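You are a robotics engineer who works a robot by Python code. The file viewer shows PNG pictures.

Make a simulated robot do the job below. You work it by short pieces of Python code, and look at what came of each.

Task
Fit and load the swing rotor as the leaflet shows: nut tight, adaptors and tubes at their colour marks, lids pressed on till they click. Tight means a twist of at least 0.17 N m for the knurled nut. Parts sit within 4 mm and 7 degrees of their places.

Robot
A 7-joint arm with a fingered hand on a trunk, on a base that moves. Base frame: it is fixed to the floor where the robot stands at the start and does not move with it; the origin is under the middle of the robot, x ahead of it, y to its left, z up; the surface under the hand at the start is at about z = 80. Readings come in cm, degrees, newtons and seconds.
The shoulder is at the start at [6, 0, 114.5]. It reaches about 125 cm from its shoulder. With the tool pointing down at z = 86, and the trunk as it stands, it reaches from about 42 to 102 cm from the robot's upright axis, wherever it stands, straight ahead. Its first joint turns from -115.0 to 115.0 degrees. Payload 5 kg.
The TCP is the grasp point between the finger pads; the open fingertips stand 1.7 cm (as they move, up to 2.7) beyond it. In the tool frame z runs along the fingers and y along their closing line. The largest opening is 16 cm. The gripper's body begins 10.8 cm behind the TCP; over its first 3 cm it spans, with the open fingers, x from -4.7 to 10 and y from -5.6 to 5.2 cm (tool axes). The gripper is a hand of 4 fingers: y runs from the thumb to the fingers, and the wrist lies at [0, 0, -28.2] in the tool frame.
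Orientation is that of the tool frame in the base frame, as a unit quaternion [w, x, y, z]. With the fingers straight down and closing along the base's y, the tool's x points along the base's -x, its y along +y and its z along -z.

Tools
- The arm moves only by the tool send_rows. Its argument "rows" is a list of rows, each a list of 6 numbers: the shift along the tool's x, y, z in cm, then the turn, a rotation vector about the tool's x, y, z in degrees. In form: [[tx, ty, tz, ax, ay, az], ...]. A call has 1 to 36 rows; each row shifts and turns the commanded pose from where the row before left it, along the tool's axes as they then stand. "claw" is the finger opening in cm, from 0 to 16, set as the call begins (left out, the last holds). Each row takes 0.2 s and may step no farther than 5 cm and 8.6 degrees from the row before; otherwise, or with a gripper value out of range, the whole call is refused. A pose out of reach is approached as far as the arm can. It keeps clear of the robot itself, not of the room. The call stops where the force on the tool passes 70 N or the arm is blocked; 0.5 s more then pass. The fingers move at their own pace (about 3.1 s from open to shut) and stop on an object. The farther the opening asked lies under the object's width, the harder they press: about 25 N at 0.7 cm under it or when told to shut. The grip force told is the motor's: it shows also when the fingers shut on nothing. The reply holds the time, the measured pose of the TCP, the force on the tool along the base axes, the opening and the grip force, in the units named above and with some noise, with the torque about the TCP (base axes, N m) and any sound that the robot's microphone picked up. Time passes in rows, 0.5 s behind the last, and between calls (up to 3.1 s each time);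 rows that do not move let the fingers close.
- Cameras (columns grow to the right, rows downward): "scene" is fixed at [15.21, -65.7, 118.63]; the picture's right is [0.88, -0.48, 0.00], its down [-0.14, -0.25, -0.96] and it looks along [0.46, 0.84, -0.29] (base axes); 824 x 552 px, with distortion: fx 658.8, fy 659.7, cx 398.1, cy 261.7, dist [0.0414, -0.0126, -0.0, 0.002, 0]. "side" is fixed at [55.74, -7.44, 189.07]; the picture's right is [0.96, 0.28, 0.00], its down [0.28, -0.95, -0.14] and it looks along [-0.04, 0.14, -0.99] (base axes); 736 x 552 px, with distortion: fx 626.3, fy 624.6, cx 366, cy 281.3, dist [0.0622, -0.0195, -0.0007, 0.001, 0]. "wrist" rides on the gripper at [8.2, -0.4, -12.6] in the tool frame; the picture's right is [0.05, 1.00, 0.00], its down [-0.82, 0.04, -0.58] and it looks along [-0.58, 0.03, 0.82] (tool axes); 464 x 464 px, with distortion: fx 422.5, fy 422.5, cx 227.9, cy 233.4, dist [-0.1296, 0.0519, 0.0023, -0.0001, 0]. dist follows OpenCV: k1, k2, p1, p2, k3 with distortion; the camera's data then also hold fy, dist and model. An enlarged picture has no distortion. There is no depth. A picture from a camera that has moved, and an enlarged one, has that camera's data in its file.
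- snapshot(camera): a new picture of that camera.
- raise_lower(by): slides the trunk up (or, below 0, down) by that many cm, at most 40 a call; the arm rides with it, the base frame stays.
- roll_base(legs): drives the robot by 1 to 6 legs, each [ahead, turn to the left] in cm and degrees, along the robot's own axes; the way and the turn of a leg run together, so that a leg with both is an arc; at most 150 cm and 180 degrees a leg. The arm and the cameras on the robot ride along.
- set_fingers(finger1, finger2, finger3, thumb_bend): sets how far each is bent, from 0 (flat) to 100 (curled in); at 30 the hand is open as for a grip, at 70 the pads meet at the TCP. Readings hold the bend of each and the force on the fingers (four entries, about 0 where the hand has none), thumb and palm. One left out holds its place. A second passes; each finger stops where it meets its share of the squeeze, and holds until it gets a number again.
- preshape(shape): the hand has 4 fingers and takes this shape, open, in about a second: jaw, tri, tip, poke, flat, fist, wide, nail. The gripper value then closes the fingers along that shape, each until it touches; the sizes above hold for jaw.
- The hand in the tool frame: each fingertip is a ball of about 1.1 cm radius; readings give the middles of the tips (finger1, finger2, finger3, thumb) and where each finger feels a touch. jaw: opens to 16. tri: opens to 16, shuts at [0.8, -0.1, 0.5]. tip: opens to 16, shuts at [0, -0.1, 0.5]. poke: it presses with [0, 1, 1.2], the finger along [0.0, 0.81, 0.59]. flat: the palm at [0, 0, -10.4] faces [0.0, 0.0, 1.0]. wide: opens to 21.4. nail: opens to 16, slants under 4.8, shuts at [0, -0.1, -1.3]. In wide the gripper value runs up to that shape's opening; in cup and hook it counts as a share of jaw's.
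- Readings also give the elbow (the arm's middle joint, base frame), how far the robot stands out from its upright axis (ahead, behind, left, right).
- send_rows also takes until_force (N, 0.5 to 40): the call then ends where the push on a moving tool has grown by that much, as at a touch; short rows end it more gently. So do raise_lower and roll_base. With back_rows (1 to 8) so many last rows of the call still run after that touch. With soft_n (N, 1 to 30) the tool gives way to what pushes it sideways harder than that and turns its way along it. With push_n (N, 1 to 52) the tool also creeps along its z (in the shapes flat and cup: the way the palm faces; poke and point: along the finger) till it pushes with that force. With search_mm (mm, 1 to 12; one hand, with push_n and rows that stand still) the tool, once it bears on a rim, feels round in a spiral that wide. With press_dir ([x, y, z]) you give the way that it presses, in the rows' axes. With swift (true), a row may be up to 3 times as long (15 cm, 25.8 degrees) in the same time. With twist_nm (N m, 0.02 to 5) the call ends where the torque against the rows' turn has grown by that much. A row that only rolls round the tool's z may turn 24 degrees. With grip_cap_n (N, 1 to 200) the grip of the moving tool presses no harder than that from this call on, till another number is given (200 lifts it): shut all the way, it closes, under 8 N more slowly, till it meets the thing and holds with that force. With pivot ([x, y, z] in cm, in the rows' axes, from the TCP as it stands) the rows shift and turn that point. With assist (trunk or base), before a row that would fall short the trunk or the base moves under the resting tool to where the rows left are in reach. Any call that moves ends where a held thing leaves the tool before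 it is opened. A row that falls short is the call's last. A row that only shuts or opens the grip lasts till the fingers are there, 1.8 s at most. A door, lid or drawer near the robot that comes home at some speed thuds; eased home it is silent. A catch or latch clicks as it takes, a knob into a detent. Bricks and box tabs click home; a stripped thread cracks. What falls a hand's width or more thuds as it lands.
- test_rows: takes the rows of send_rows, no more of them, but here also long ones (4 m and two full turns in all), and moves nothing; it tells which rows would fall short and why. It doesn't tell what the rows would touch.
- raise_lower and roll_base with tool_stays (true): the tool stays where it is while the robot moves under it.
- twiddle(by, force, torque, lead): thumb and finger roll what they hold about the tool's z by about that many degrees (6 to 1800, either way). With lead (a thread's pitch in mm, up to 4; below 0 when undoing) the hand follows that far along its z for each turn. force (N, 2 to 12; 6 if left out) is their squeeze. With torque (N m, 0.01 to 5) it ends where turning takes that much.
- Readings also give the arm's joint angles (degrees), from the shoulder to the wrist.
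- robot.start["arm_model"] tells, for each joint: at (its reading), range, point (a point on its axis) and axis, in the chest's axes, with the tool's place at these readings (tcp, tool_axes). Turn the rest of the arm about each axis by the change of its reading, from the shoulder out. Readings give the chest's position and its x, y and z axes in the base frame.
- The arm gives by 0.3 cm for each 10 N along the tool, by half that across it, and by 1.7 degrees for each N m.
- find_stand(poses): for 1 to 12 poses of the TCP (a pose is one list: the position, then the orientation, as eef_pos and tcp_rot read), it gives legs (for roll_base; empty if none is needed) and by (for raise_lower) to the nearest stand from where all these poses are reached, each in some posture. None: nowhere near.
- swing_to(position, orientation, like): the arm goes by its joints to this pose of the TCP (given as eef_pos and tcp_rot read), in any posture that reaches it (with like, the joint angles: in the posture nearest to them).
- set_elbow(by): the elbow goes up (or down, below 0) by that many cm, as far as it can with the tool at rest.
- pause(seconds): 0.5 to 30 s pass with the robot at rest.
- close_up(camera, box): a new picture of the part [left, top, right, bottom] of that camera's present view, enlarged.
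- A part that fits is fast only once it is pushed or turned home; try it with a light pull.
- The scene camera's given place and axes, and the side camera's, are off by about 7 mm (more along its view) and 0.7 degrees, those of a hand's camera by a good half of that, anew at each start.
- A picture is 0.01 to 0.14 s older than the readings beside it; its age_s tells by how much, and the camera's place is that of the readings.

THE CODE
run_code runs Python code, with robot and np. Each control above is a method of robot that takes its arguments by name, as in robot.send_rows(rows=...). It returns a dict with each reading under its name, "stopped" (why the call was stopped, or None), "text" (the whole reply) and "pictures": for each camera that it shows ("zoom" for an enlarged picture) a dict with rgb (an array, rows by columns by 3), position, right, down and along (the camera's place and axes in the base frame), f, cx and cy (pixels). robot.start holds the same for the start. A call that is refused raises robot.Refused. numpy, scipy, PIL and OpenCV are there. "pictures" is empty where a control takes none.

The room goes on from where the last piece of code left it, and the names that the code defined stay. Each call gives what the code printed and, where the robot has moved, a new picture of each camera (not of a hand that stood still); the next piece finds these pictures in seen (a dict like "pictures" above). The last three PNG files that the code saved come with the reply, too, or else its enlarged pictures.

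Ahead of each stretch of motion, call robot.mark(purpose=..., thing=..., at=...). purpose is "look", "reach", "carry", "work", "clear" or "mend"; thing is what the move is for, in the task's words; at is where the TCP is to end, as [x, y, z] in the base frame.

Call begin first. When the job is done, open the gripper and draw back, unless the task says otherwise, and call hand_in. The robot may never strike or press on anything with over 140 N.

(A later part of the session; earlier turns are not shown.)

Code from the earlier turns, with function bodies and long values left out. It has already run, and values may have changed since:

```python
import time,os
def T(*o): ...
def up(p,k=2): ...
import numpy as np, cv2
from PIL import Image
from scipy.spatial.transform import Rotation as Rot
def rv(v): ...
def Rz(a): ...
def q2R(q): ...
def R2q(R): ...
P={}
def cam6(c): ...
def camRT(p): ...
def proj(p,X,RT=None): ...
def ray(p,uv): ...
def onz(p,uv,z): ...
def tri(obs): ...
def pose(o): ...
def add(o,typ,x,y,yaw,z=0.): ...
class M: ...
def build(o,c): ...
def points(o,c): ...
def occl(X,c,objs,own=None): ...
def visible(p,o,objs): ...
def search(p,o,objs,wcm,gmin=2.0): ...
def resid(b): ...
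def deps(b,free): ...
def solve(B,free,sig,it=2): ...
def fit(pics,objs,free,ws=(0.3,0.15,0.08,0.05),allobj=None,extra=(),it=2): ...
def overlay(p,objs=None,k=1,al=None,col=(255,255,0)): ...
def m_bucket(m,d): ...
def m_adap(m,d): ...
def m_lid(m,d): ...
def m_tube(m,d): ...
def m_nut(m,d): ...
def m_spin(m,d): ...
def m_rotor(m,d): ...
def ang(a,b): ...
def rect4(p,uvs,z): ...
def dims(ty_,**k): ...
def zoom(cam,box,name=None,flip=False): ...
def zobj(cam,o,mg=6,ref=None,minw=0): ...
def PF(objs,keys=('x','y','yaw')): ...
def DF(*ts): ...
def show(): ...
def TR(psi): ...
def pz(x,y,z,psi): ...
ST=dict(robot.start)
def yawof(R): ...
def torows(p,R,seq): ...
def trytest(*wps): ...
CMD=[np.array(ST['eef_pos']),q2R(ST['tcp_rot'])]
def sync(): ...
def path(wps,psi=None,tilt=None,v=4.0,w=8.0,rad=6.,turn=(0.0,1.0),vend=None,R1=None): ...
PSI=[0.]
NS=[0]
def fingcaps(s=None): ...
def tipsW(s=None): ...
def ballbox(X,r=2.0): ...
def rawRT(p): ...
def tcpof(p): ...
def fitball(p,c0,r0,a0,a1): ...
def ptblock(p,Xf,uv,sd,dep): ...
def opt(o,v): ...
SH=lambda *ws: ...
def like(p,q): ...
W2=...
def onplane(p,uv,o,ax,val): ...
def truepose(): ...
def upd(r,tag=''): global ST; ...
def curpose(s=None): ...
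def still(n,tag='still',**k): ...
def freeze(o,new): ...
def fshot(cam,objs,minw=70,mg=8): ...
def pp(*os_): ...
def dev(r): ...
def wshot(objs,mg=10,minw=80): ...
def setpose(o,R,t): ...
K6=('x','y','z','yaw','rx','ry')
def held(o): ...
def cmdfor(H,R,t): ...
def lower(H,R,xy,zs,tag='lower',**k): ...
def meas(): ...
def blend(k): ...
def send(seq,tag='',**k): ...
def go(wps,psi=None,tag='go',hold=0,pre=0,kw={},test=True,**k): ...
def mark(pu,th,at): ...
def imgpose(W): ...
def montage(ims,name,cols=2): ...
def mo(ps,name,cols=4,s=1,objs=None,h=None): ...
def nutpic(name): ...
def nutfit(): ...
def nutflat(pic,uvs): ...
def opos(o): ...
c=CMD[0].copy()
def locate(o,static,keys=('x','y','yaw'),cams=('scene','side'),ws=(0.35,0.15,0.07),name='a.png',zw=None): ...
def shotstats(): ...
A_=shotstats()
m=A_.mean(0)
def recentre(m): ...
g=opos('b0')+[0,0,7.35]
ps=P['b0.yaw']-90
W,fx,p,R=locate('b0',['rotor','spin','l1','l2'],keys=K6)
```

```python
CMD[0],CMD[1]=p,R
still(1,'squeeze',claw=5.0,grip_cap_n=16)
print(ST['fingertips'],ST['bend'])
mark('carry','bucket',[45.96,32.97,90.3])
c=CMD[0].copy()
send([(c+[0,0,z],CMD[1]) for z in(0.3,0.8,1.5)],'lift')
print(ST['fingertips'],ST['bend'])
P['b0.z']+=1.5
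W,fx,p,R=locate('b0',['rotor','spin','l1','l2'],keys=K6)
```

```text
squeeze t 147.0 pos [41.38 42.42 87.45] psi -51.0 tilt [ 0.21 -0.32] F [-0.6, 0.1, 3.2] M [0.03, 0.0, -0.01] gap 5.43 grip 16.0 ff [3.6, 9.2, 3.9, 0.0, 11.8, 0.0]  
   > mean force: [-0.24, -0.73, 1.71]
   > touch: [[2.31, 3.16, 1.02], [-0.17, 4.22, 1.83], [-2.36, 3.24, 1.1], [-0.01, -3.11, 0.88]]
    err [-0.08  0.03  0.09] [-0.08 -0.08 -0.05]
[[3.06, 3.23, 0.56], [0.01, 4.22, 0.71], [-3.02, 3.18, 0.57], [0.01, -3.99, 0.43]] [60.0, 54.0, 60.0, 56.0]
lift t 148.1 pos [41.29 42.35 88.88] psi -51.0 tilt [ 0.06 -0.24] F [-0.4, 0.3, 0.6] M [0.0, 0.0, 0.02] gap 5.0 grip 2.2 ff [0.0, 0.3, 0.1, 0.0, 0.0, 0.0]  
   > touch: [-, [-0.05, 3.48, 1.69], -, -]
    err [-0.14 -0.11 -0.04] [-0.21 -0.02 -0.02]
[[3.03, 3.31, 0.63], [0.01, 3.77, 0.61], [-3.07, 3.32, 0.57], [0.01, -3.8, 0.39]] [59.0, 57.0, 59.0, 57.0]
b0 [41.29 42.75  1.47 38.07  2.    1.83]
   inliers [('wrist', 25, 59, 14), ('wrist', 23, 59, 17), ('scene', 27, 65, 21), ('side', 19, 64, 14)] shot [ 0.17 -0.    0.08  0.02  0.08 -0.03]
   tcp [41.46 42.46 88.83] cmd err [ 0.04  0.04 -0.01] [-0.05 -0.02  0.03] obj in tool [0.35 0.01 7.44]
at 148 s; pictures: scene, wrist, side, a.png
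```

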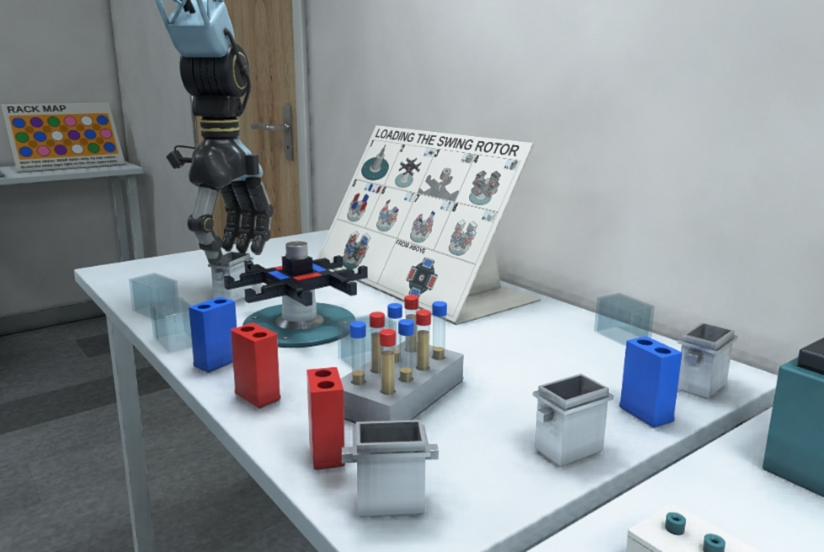

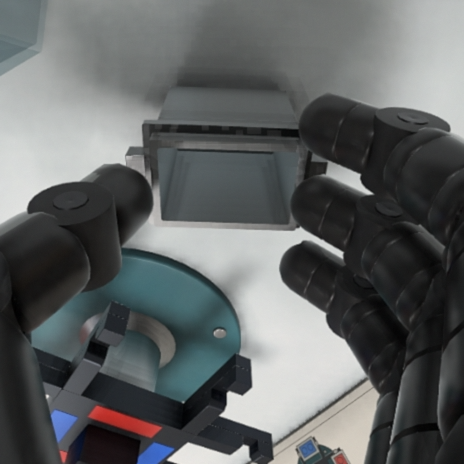

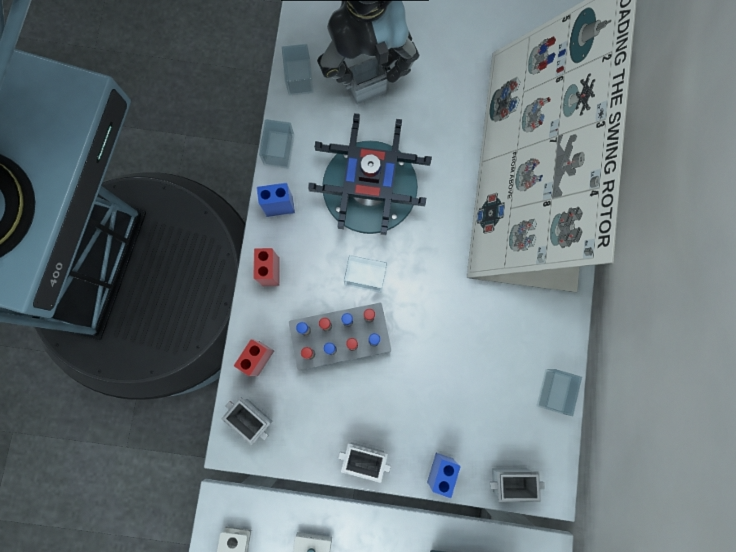

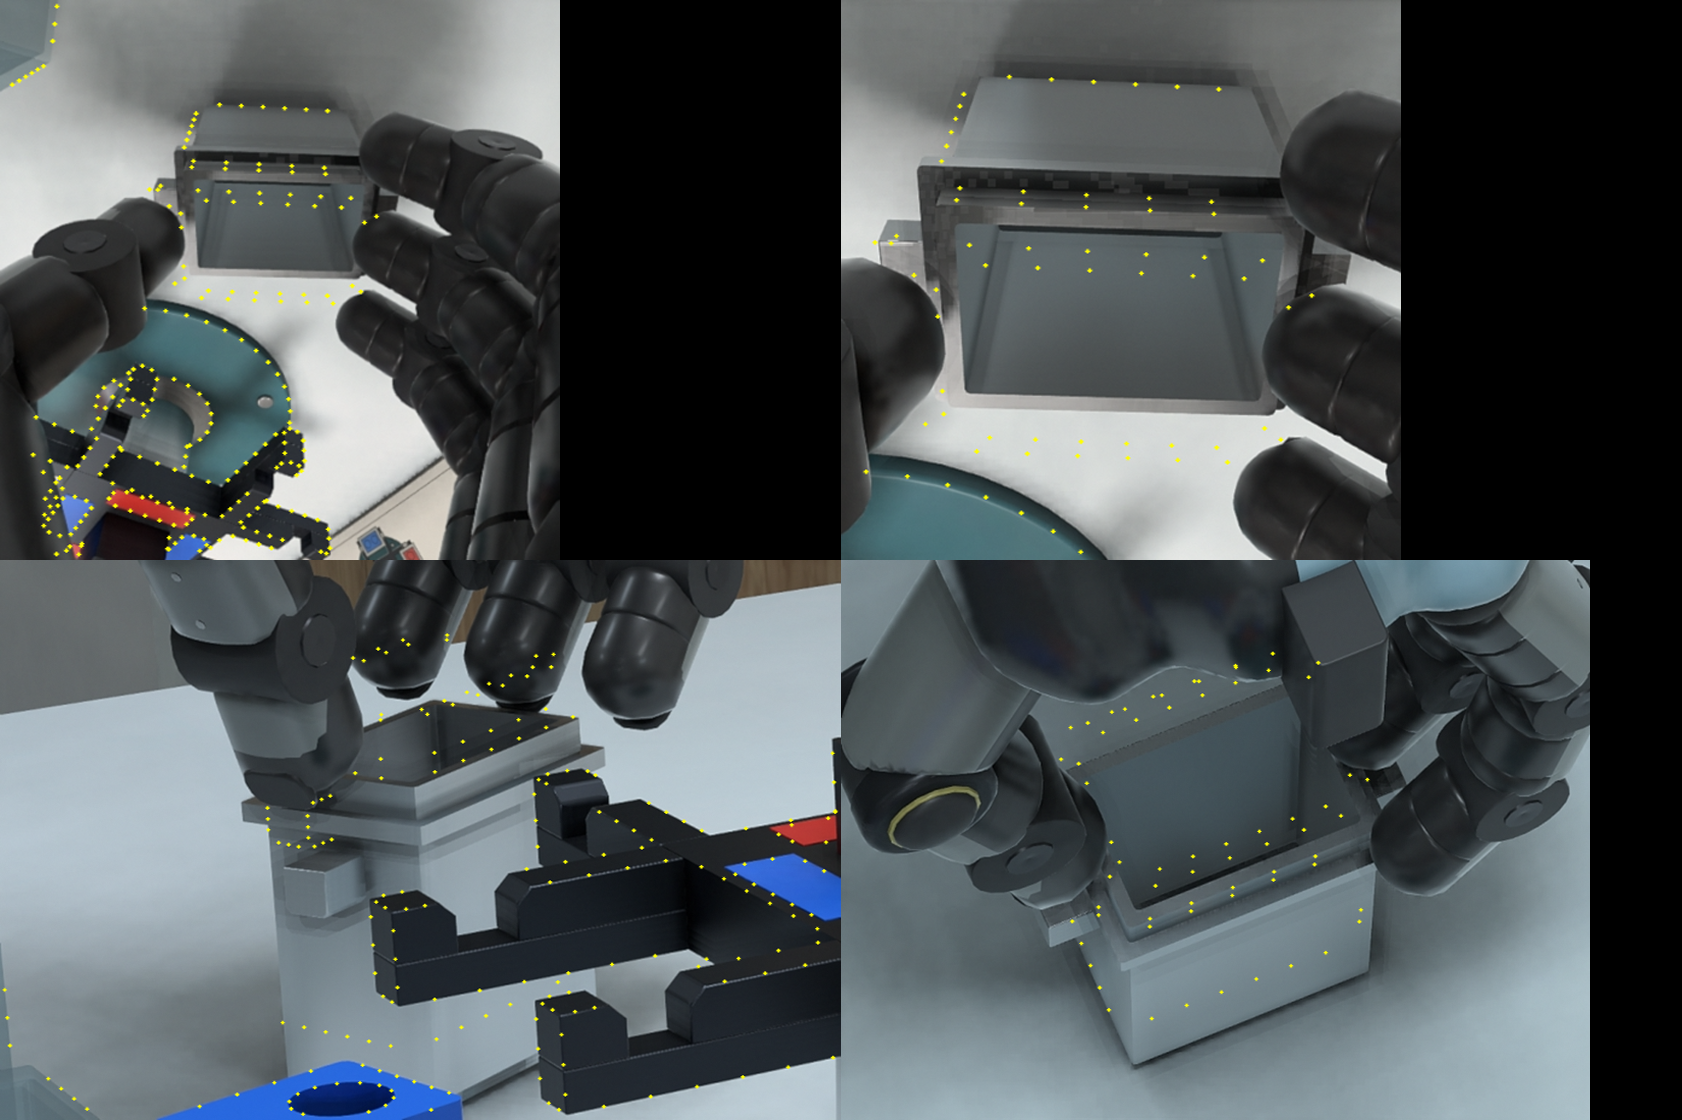

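```python
for k in K6: P['b0.'+k]=P['b0_0.'+k]
W,fx,p,R=locate('b0',['rotor','spin','l1','l2'],name=None)
CMD[0],CMD[1]=p,R
g=opos('b0')+[0,0,5.7];ps=P['b0.yaw']-90
mark('mend','bucket',g)
upd(robot.set_fingers(finger1=0,finger2=43,finger3=0,thumb_bend=43),'fingers');print(ST['fingertips'],ST['bend'])
```

```text
b0 [41.62 42.57  0.   39.17  0.    0.  ]
   inliers [('wrist', 70, 72, 59), ('wrist', 70, 72, 64), ('scene', 72, 76, 69), ('side', 71, 78, 69)] shot [0.2  0.01 0.07 0.03 0.06 0.  ]
   tcp [41.47 42.48 88.84] cmd err [0.04 0.06 0.01] [-0.04 -0.01 -0.  ] obj in tool [-0.01  0.13  8.93]
fingers t 149.6 pos [41.29 42.36 88.85] psi -51.0 tilt [ 0.05 -0.22] F [0.1, -0.6, 0.0] M [-0.03, 0.01, 0.02] gap 12.56 grip 0.1 ff [0.0, 0.1, 0.0, 0.0, 0.0, 0.0]  
   > mean force: [0.1, 0.19, 0.19]
[[3.0, 6.97, 0.59], [0.04, 6.54, 0.63], [-3.04, 7.05, 0.61], [-0.02, -6.56, 0.37]] [40.0, 43.0, 40.0, 44.0]
at 150 s; pictures: scene, wrist, side, 284_zoom.png, 285_zoom.png, 286_zoom.png
```

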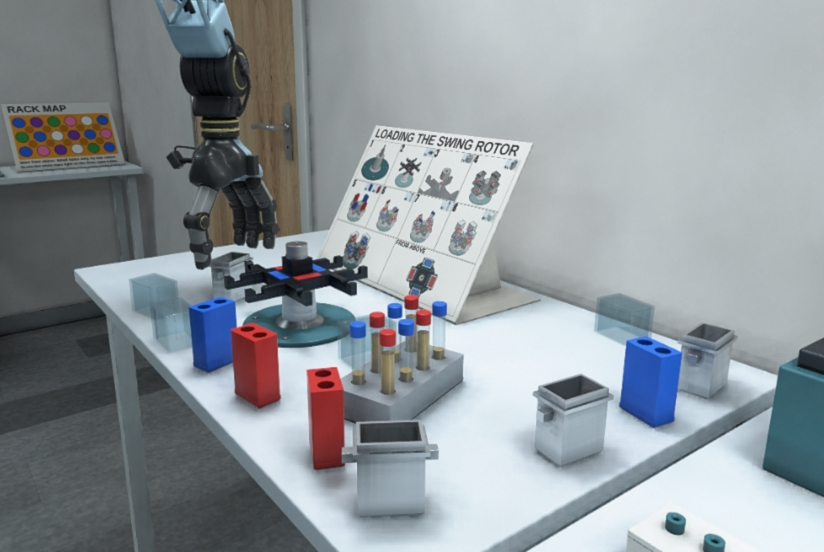

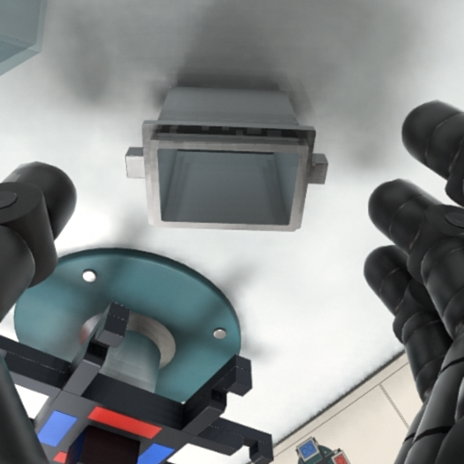

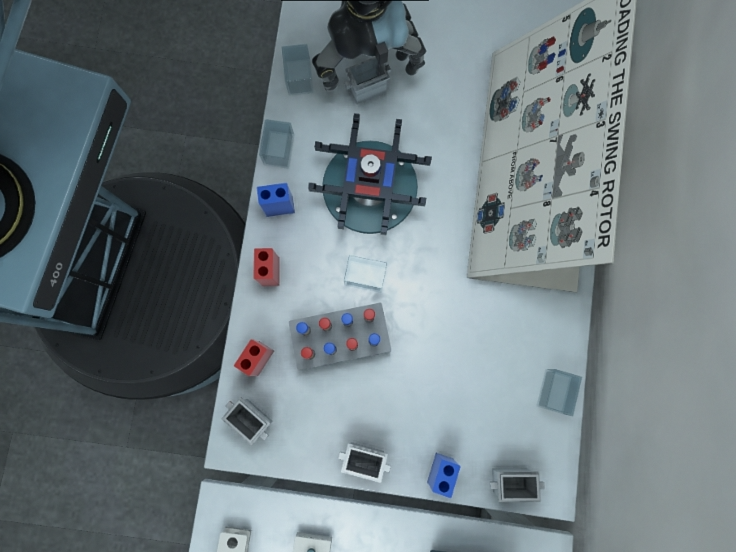

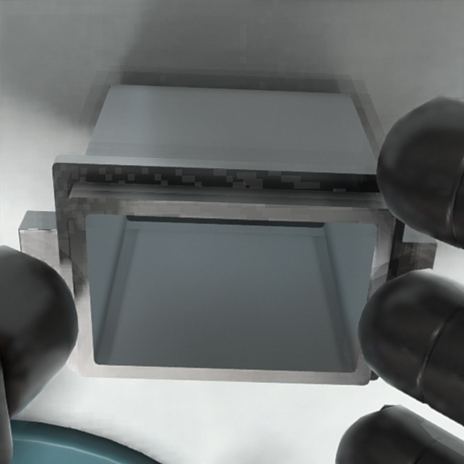

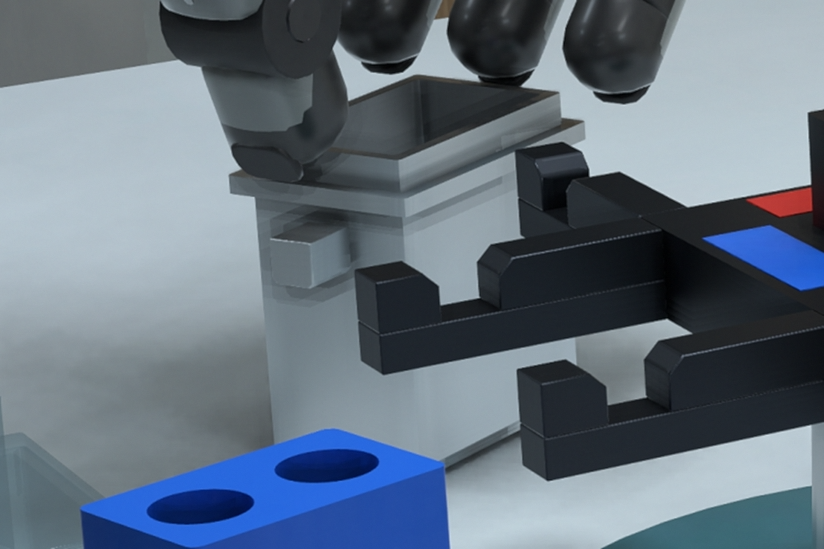

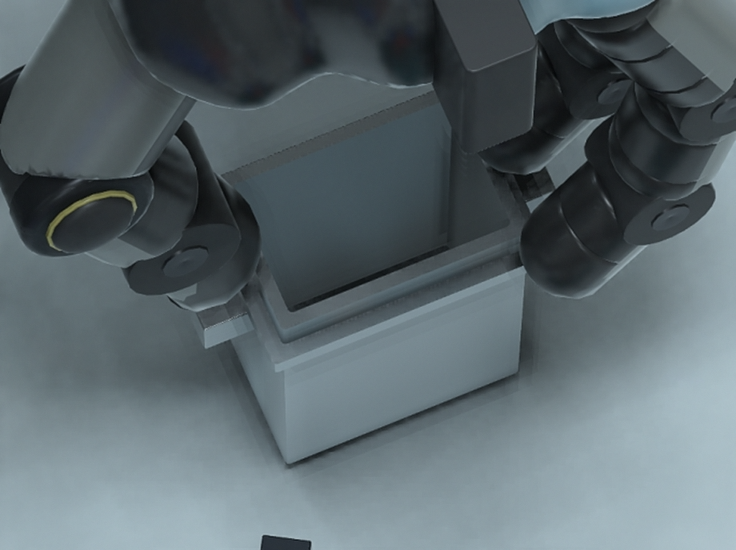

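```python
go([g],ps,v=0.6,kw=dict(until_force=5));print(ST['fingertips'],ST['bend'])
W,fx,p,R=locate('b0',['rotor','spin','l1','l2'],cams=(),name=None);CMD[0],CMD[1]=p,R
upd(robot.set_fingers(finger2=53,thumb_bend=53),'pinch');print(ST['fingertips'],ST['bend'])
W,fx,p,R=locate('b0',['rotor','spin','l1','l2'],keys=K6)
```

```text
go[8] t 151.8 pos [41.55 42.58 85.42] psi -51.0 tilt [0.34 0.23] F [-0.3, -1.1, 0.8] M [-0.02, 0.02, 0.01] gap 16.42 grip 0.0 ff [0.1, 0.0, 0.0, 0.0, 0.0, 0.0]  
    err [ 0.01  0.01 -0.17] [ 0.43  0.25 -0.13]
[[2.94, 10.92, -0.62], [0.04, 6.54, 0.63], [-3.01, 11.18, -0.77], [0.03, -6.67, 0.35]] [16.0, 43.0, 13.0, 43.0]
b0 [41.61 42.57  0.   39.18  0.    0.  ]
   inliers [('wrist', 106, 118, 98), ('wrist', 109, 118, 104)] shot [ 0.11  0.07 -0.03 -0.01  0.03 -0.03]
   tcp [41.67 42.63 85.49] cmd err [ 0.05  0.06 -0.06] [ 0.17  0.12 -0.08] obj in tool [-0.05 -0.09  5.57]
pinch t 153.1 pos [41.54 42.58 85.39] psi -51.0 tilt [0.34 0.23] F [0.2, 0.1, 0.5] M [0.03, -0.03, 0.0] gap 15.75 grip 8.9 ff [0.0, 9.1, 0.0, 0.2, 9.0, 0.0]  
   > mean force: [-0.24, -0.06, -0.01]
   > touch: [-, [-0.01, 4.88, 0.55], -, [0.0, -3.48, 0.3]]
[[2.99, 12.31, -1.37], [0.03, 5.66, 0.74], [-3.01, 12.69, -1.59], [0.02, -4.63, 0.36]] [3.0, 47.0, 0.0, 53.0]
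b0 [41.73 42.62  0.06 40.08  0.37 -1.07]
   inliers [('wrist', 56, 104, 47), ('wrist', 55, 104, 52), ('scene', 42, 63, 20), ('side', 50, 116, 35)] shot [ 0.1   0.06 -0.07 -0.    0.04 -0.02]
   tcp [41.63 42.65 85.49] cmd err [-0.04  0.02  0.  ] [ 0.   -0.01  0.  ] obj in tool [-0.13  0.05  5.51]
at 153 s; pictures: scene, wrist, side, a.png
```

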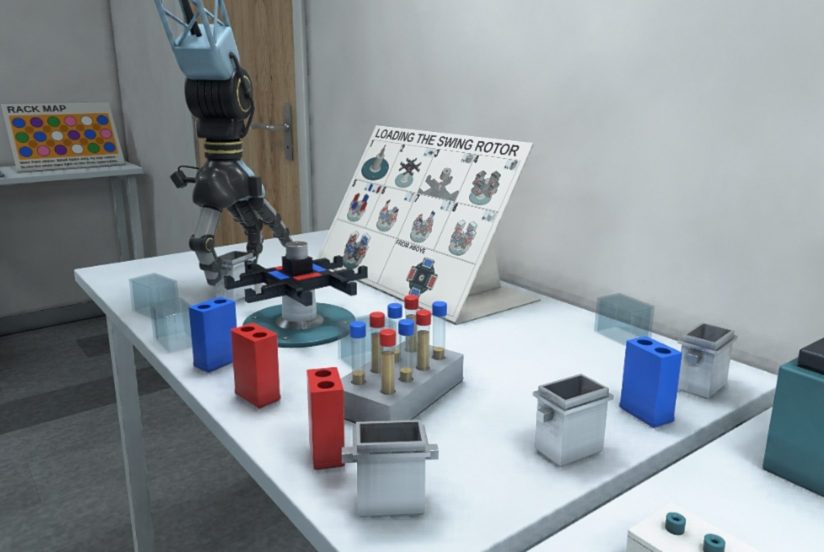

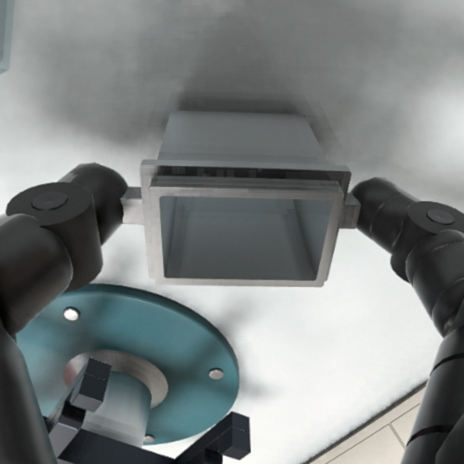

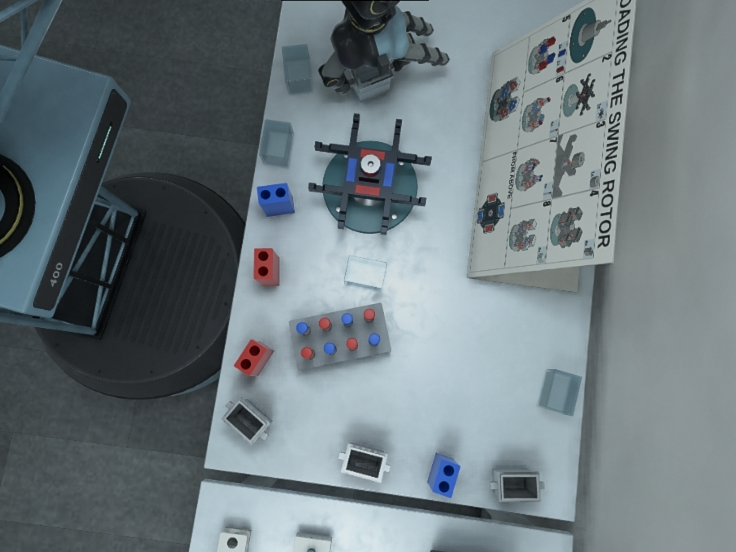

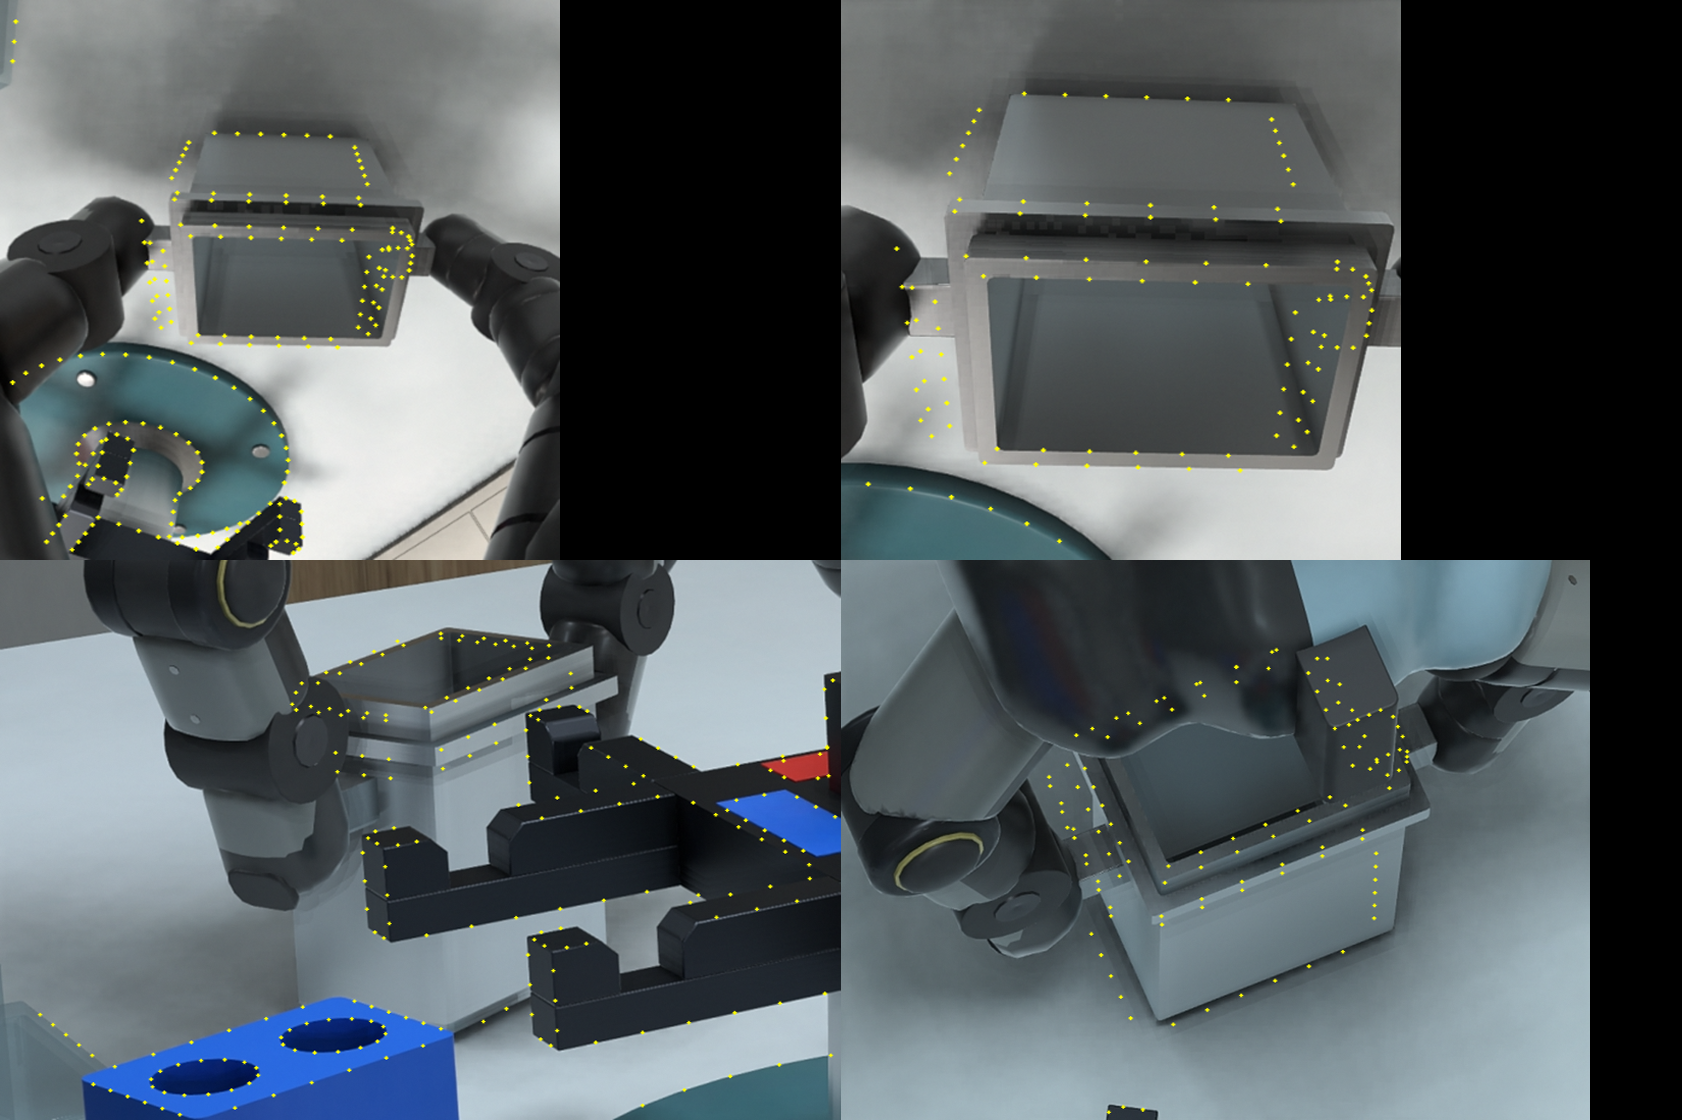

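```python
CMD[0],CMD[1]=p,R
t=opos('b0')+R@np.array([0,0.68,0]);setpose('b0',Rz(39.2),np.array([t[0],t[1],P['table']]))
fit(W+fx,['b0'],PF(['b0'],K6),ws=(0.3,0.15,0.07));pp('b0')
H=held('b0');print(H[1])
RY=P['rotor.yaw'];RC=np.array([P['rotor.x'],P['rotor.y']]);print(RY,RC)
SLOT={n:(RC+8.0*np.array([np.cos(np.radians(RY+a)),np.sin(np.radians(RY+a))]),RY+a+90) for n,a in(('S',0),('E',90),('N',180),('W',270))};print(SLOT)
def near(a,b,m=180): return a+m*round((b-a)/m)
def carry(o,H,xy,yaw,zpre,ztop,via=None,psi=None,**k):
    """lift, cross at the height ztop (of the thing's underside), stop with it at zpre"""
    dy=yaw-P[o+'.yaw'];psi=PSI[0]+dy
    q,Q=cmdfor(H,Rz(yaw),[xy[0],xy[1],P['table']+zpre]);c=CMD[0].copy();zt=q[2]+ztop-zpre
    r=go([(c[0],c[1],zt)]+[(a,b,zt) for a,b in(via or [])]+[(q[0],q[1],zt),q],psi,R1=Q,hold=1,**k)
    setpose(o,CMD[1]@H[0],CMD[0]+CMD[1]@H[1]);return r
xy,yw=SLOT['N'];yw=near(yw,P['b0.yaw'])
mark('carry','bucket',[xy[0],xy[1],88.5])
carry('b0',H,xy,yw,9.2,10.6,turn=(0.35,0.9),rad=3,v=3)
W,fx,p,R=locate('b0',['rotor','spin','nut'],keys=K6,zw=['rotor'])
```

```text
b0 [42.1  42.94  0.05 39.13 -0.86  0.7 ]
[-0.11  0.55  5.53]
-81.66758128832578 [47.12 25.05]
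{'S': (array([48.28, 17.13]), np.float64(8.332418711674222)), 'E': (array([55.03, 26.2 ]), np.float64(98.33241871167422)), 'N': (array([45.96, 32.96]), np.float64(188.33241871167422)), 'W': (array([39.2 , 23.89]), np.float64(278.3324187116742))}
go[11] t 155.5 pos [45.17 32.92 94.63] psi -81.4 tilt [ 0.45 -1.11] F [-0.5, 0.0, -1.5] M [-0.03, 0.02, 0.0] gap 15.85 grip 9.4 ff [0.1, 9.2, 0.1, 0.1, 9.1, 0.0]  
   > touch: [-, [0.03, 5.09, 0.74], -, [-0.05, -3.32, 0.41]]
    err [-0.09  0.07  0.05] [-0.33 -0.03  0.37]
b0 [45.95 33.04  9.26  9.03 -0.19 -0.01]
   inliers [('wrist', 67, 91, 57), ('wrist', 64, 91, 58), ('wrist', 68, 91, 60), ('scene', 65, 96, 47), ('side', 52, 92, 38)] shot [ 0.14 -0.01 -0.1   0.   -0.04  0.01]
   tcp [45.28 33.01 94.71] cmd err [0.02 0.07 0.06] [-0.21 -0.04  0.21] obj in tool [-0.1   0.55  5.55]
at 155 s; pictures: scene, wrist, side, a.png
```

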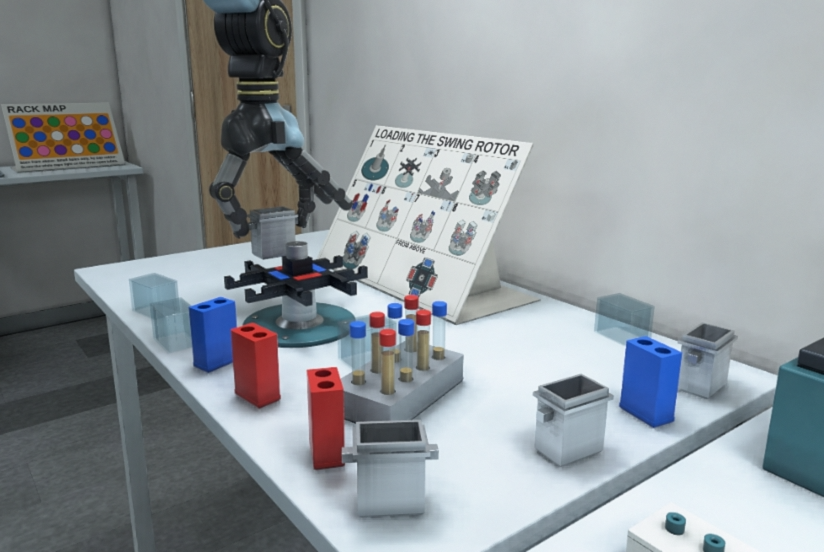

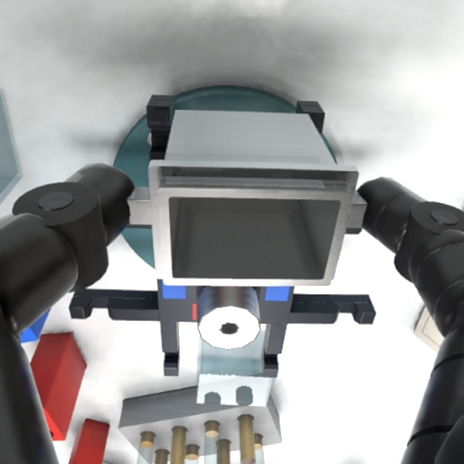

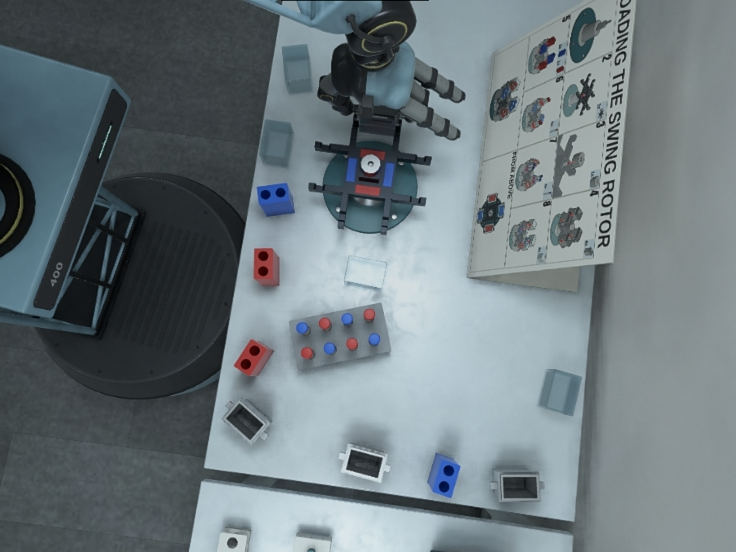

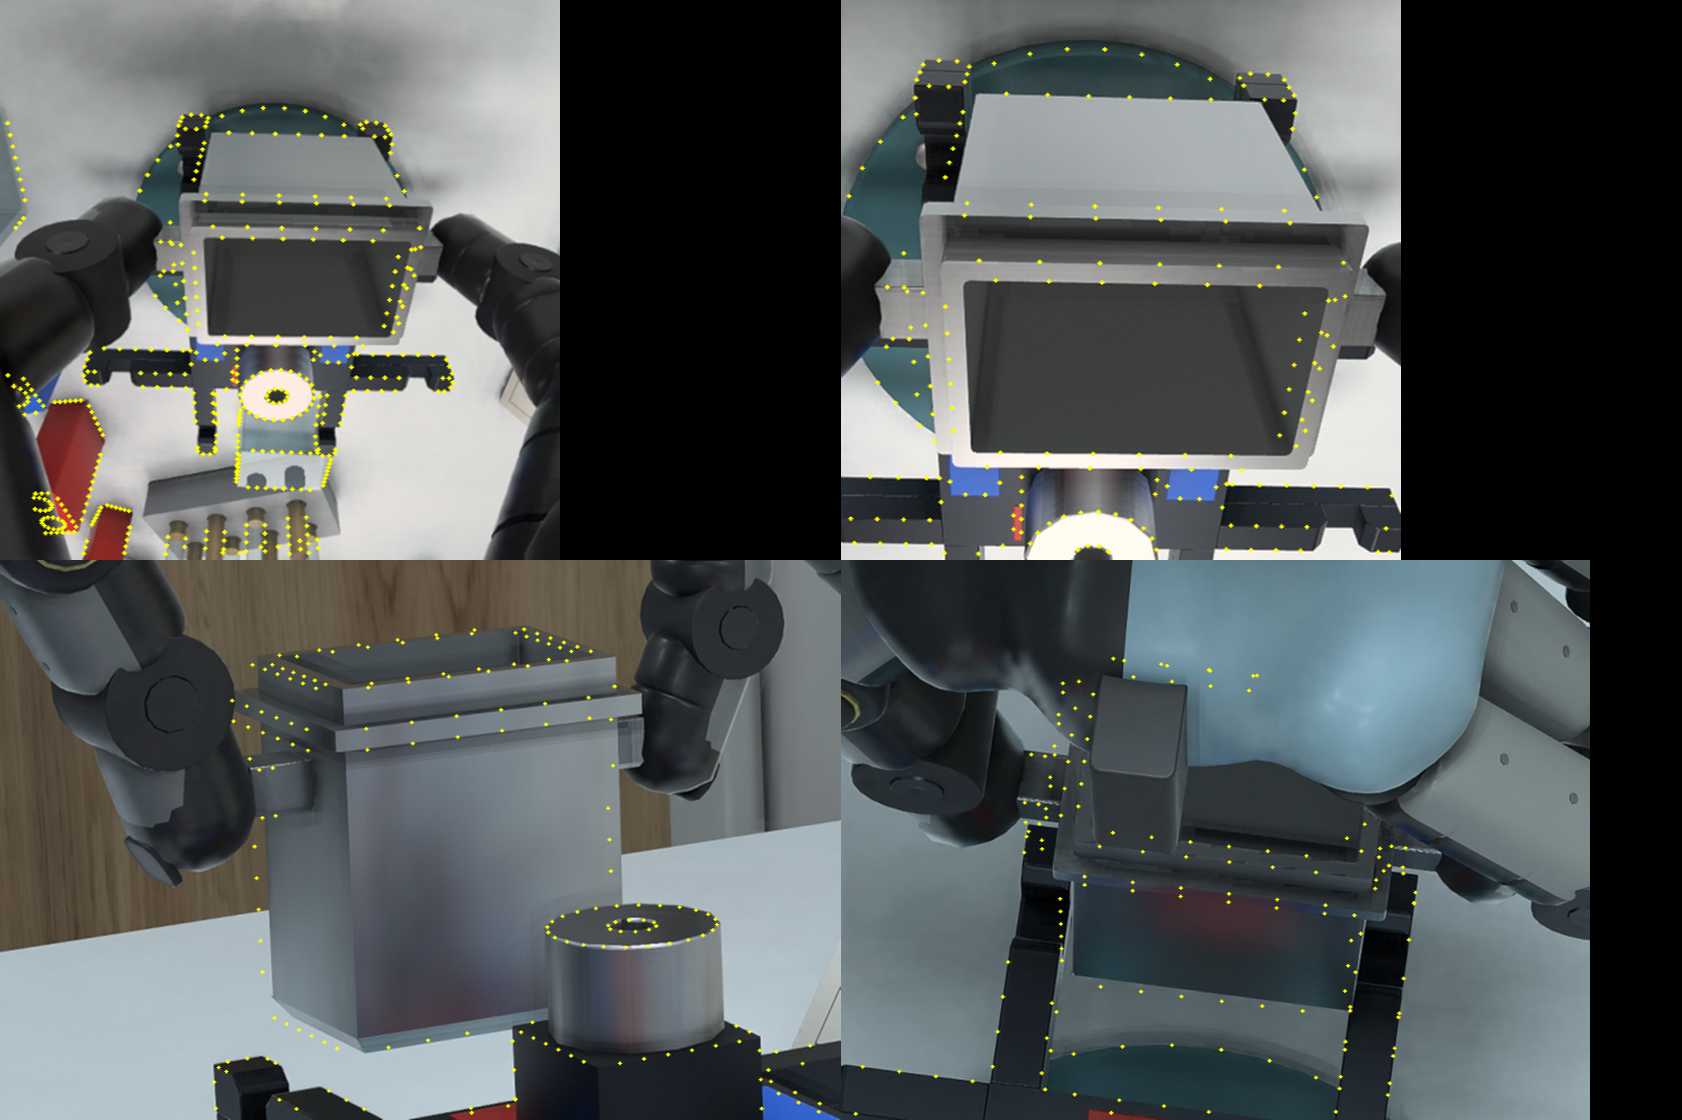

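```python
def score(B,o): return sum(float(np.exp(-0.5*(resid(b)/max(0.025,0.8/b['sc']))**2)@b['w']) for b in B if b['o']==o and 'fn' not in b)
def mfit(pics,o,keys,offs,R=np.eye(3),ws=(0.2,0.1,0.06)):
    base={k:P[o+'.'+k] for k in K6};res=[]
    for d in offs:
        for k in K6: P[o+'.'+k]=base[k]
        v=R@np.array(d,float)
        for k,a in zip('xyz',v):
            if k in keys: P[o+'.'+k]+=a
        try:
            B,sd=fit(pics,[o],PF([o],keys),ws=ws,it=1);res.append((score(B,o),{k:P[o+'.'+k] for k in K6}))
        except Exception as e: print('fit failed',e)
    res.sort(key=lambda a:-a[0]);print('   scores',[round(a[0]) for a in res])
    for k in K6: P[o+'.'+k]=res[0][1][k]
OFF=[(0,0,0),(0,.3,0),(0,-.3,0),(.3,0,0),(-.3,0,0)]
def locate(o,static,keys=('x','y','yaw'),cams=('scene','side'),name='a.png',zw=None,offs=OFF):
    W=wshot([o]+list(zw or []));fx=[p for c in cams for p in fshot(c,[o])]
    fit(W,static+([o] if not static else []),SH(W),ws=(0.25,0.12))
    mfit(W[1:2]+fx,o,keys,offs,CMD[1])
    B,sd=fit(W+fx,[o]+static,PF([o],keys)+SH(W),ws=(0.1,0.06));pp(o)
    q=[(b['p']['cam'],b['nv'],int((abs(resid(b))<0.04).sum())) for b in B if b['o']==o];print('   inliers',q,'shot',cam6(W[0]['shot']))
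    p,R=imgpose(W);Ro,to=pose(o);print('   tcp',p,'cmd err',p-CMD[0],np.degrees(Rot.from_matrix(R@CMD[1].T).as_rotvec()),'obj in tool',R.T@(to-p))
    if name: mo(W[:2]+fx,name,4 if len(fx)>1 else 3,h=470)
    return W,fx,p,R
t0=time.time()
W,fx,p,R=locate('b0',['rotor','spin','nut'],keys=K6,zw=['rotor']);print(time.time()-t0,ST['fingertips'],ST['bend'])
```

```text
scores [169, 105, 92, 73, 66]
b0 [46.13 33.09  9.26  8.74 -0.12  0.74]
   inliers [('wrist', 91, 80), ('wrist', 91, 84), ('wrist', 91, 78), ('scene', 97, 88), ('side', 97, 63)] shot [ 0.16 -0.01 -0.09 -0.   -0.07  0.01]
   tcp [45.3  33.01 94.7 ] cmd err [0.03 0.06 0.05] [-0.22 -0.02  0.19] obj in tool [-0.07  0.73  5.54]
15.047231674194336 [[2.98, 12.54, -1.65], [-0.03, 5.78, 0.61], [-3.01, 12.69, -1.59], [0.06, -4.4, 0.36]] [0.0, 46.0, 0.0, 55.0]
at 155 s; pictures: a.png
```

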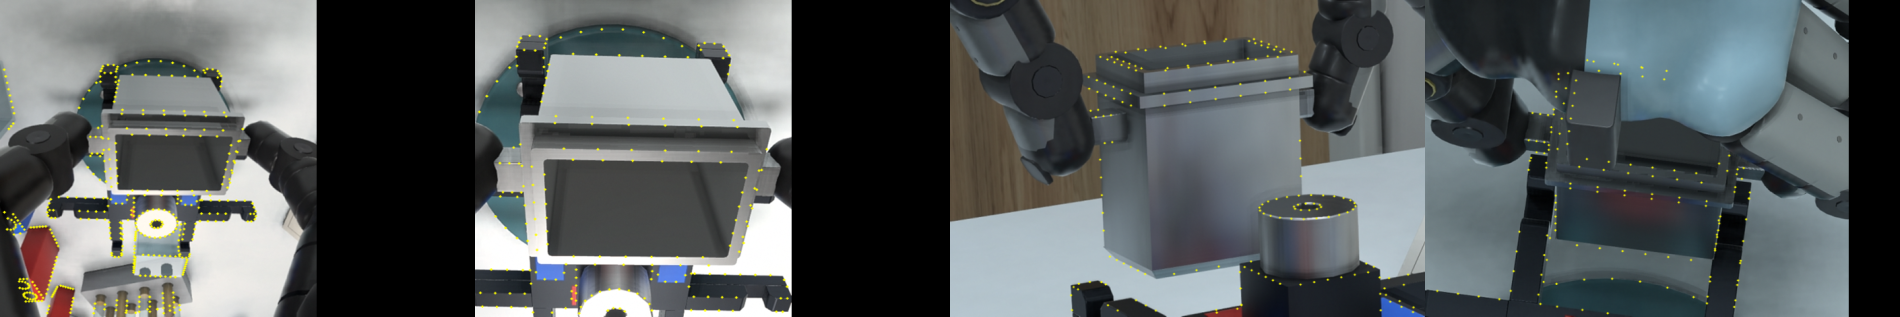

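```python
def montage(ims,name,cols=2):
    rows=[ims[i:i+cols] for i in range(0,len(ims),cols)];out=[]
    for r_ in rows:
        h=max(i.shape[0] for i in r_);out.append(np.hstack([np.pad(i,((0,h-i.shape[0]),(0,4),(0,0))) for i in r_]))
    w=max(i.shape[1] for i in out);A_=np.vstack([np.pad(i,((0,4),(0,w-i.shape[1]),(0,0))) for i in out])
    s=min(1,1900/max(A_.shape[:2]))
    if s<1: A_=cv2.resize(A_,None,fx=s,fy=s,interpolation=cv2.INTER_AREA)
    Image.fromarray(A_).save(name)
CMD[0],CMD[1]=p,R;H=held('b0')
lower(H,Rz(yw),xy,[9.15,8.9]+list(np.arange(8.5,3.4,-0.5))+[3.2,3.0,2.85,2.7],until_force=4)
setpose('b0',CMD[1]@H[0],CMD[0]+CMD[1]@H[1])
W,fx,p,R=locate('b0',['rotor','spin','nut'],keys=K6,zw=['rotor'],offs=OFF[:1]);print(xy)
```

```text
lower t 159.7 pos [44.92 32.85 88.29] psi -81.9 tilt [ 0.63 -1.8 ] F [0.1, -1.1, 1.1] M [0.0, 0.01, 0.01] gap 15.84 grip 9.0 ff [0.0, 9.3, 0.1, 0.0, 9.4, 0.0] STOP: stopped in row 17: the force on the tool changed by as much as was asked; the commanded pose now lies on the row's line, as far along as the tool got
   > touch: [-, [0.06, 5.08, 0.69], -, [0.05, -3.28, 0.46]]
   > stopped in row 17: the force on the tool changed by as much as was asked; the commanded pose now lies on the row's line, as far along as the tool got
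   scores [135]
b0 [45.91 32.85  2.98  8.24 -0.73 -0.1 ]
   inliers [('wrist', 84, 75), ('wrist', 84, 83), ('wrist', 84, 75), ('scene', 57, 56), ('side', 74, 38)] shot [ 0.06  0.07 -0.04  0.02 -0.01 -0.  ]
   tcp [44.98 32.83 88.36] cmd err [-0.07 -0.05  0.05] [ 0.1   0.02 -0.1 ] obj in tool [-0.14  0.74  5.5 ]
[45.96 32.96]
at 160 s; pictures: scene, wrist, side, a.png
```

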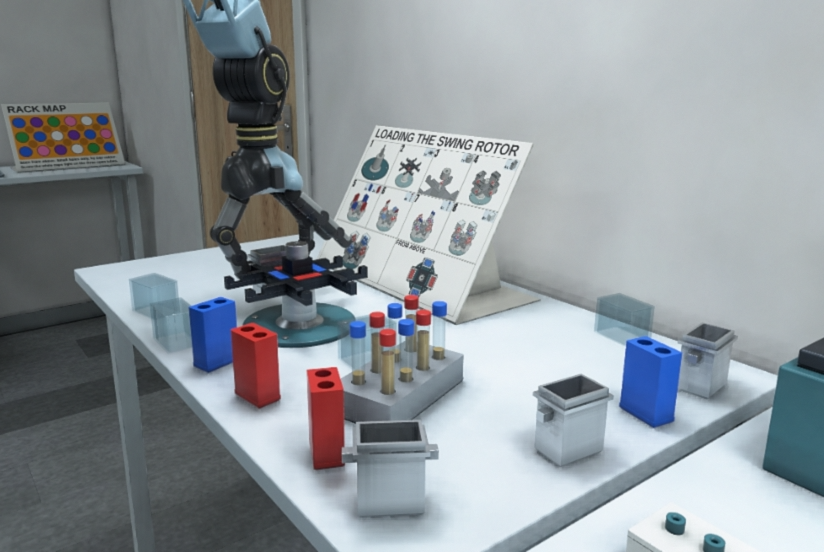

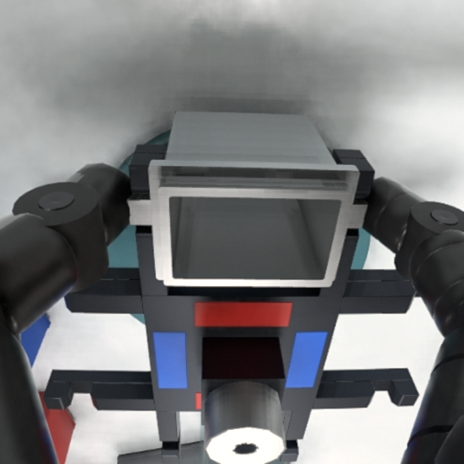

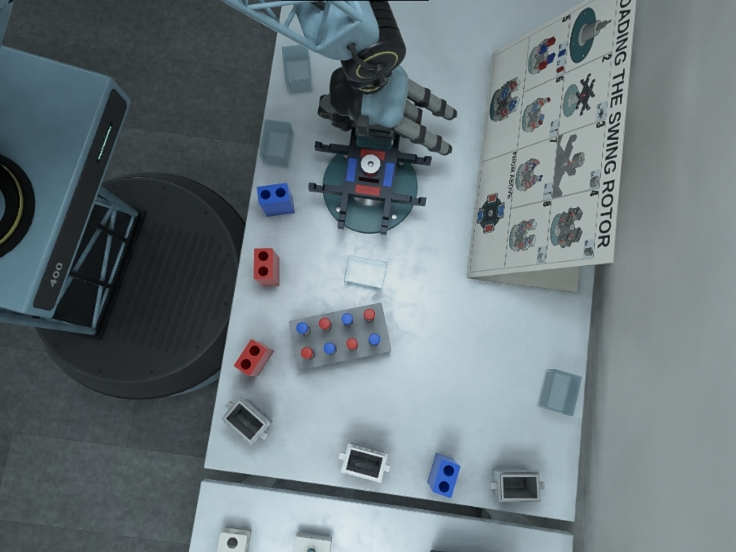

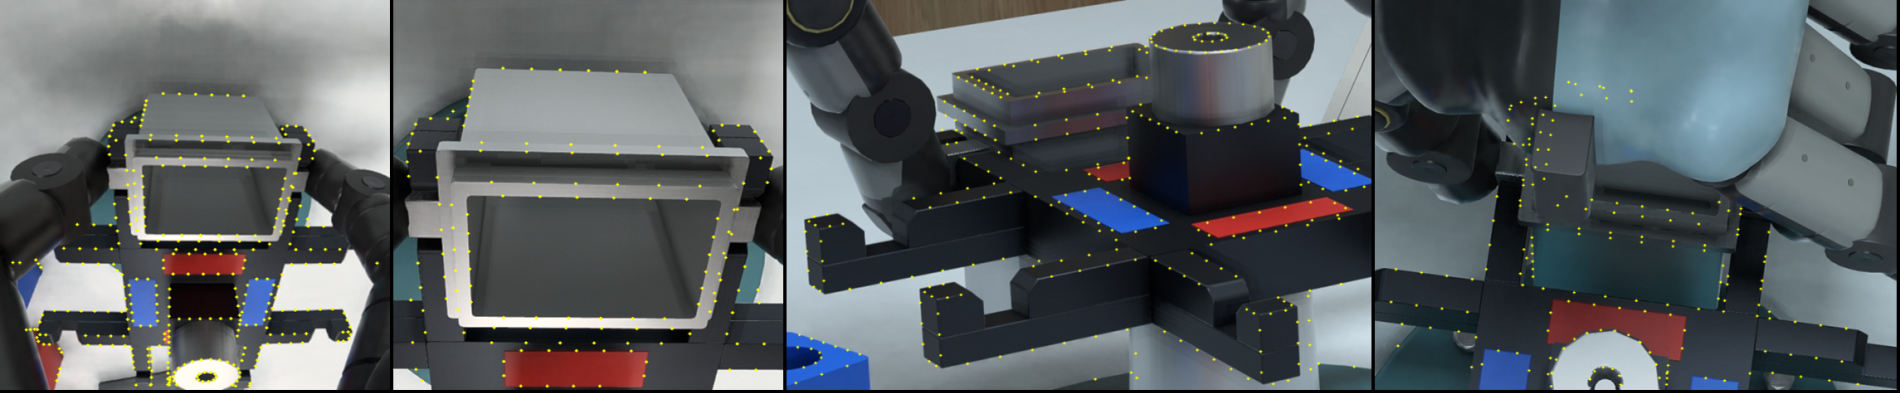

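```python
z1=zoom('scene',[0,0,400,400],'a.png');z2=zoom('side',[540,200,736,552],'b.png')
print('table edge',onz(W2[0],(100,316),P['table']),onz(W2[0],(400,324),P['table']))
```

```text
table edge [ 93.76 -11.34  79.92] [89.72 16.11 79.92]
at 160 s; pictures: a.png, b.png
```

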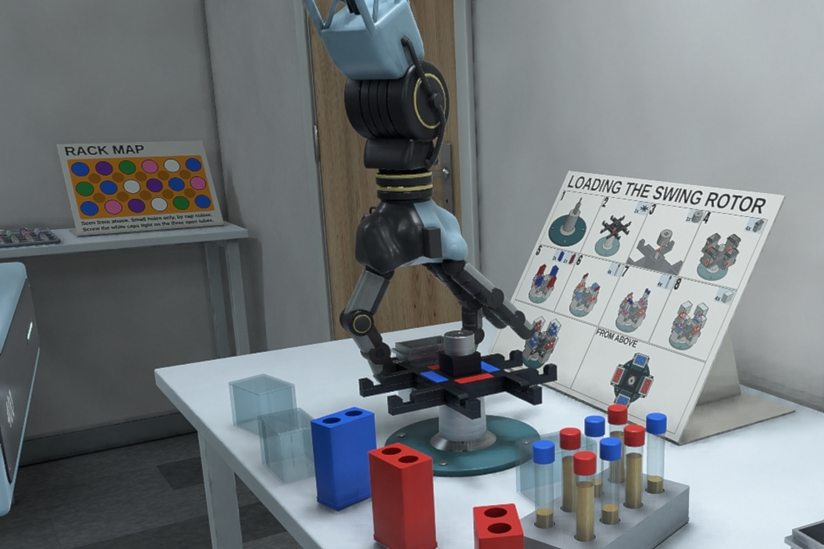

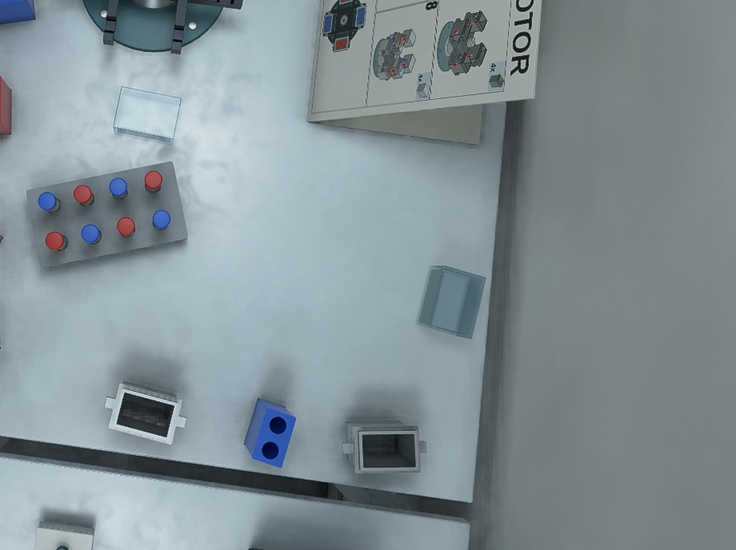

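```python
z3=zoom('scene',[0,270,130,350]);z4=zoom('scene',[90,0,210,170]);z5=zoom('side',[440,470,600,552])
montage([np.clip(255*(z['rgb']/255.)**0.6,0,255).astype(np.uint8) for z in(z3,z4,z5)],'a.png',2)
u=np.array([np.cos(np.radians(8.4)),np.sin(np.radians(8.4))]);print('edge',u@[93.76,-11.34],u@[89.72,16.11])
A1=onz(z1,(22,463),0);A2=onz(z1,(198,439),0);print(A1,A2,ang(A1,A2))
```

```text
edge 91.09759239471205 91.11091130357975
[-19.15 271.58   0.  ] [ 34.26 268.08   0.  ] -3.753957526867404
at 160 s; pictures: a.png
```

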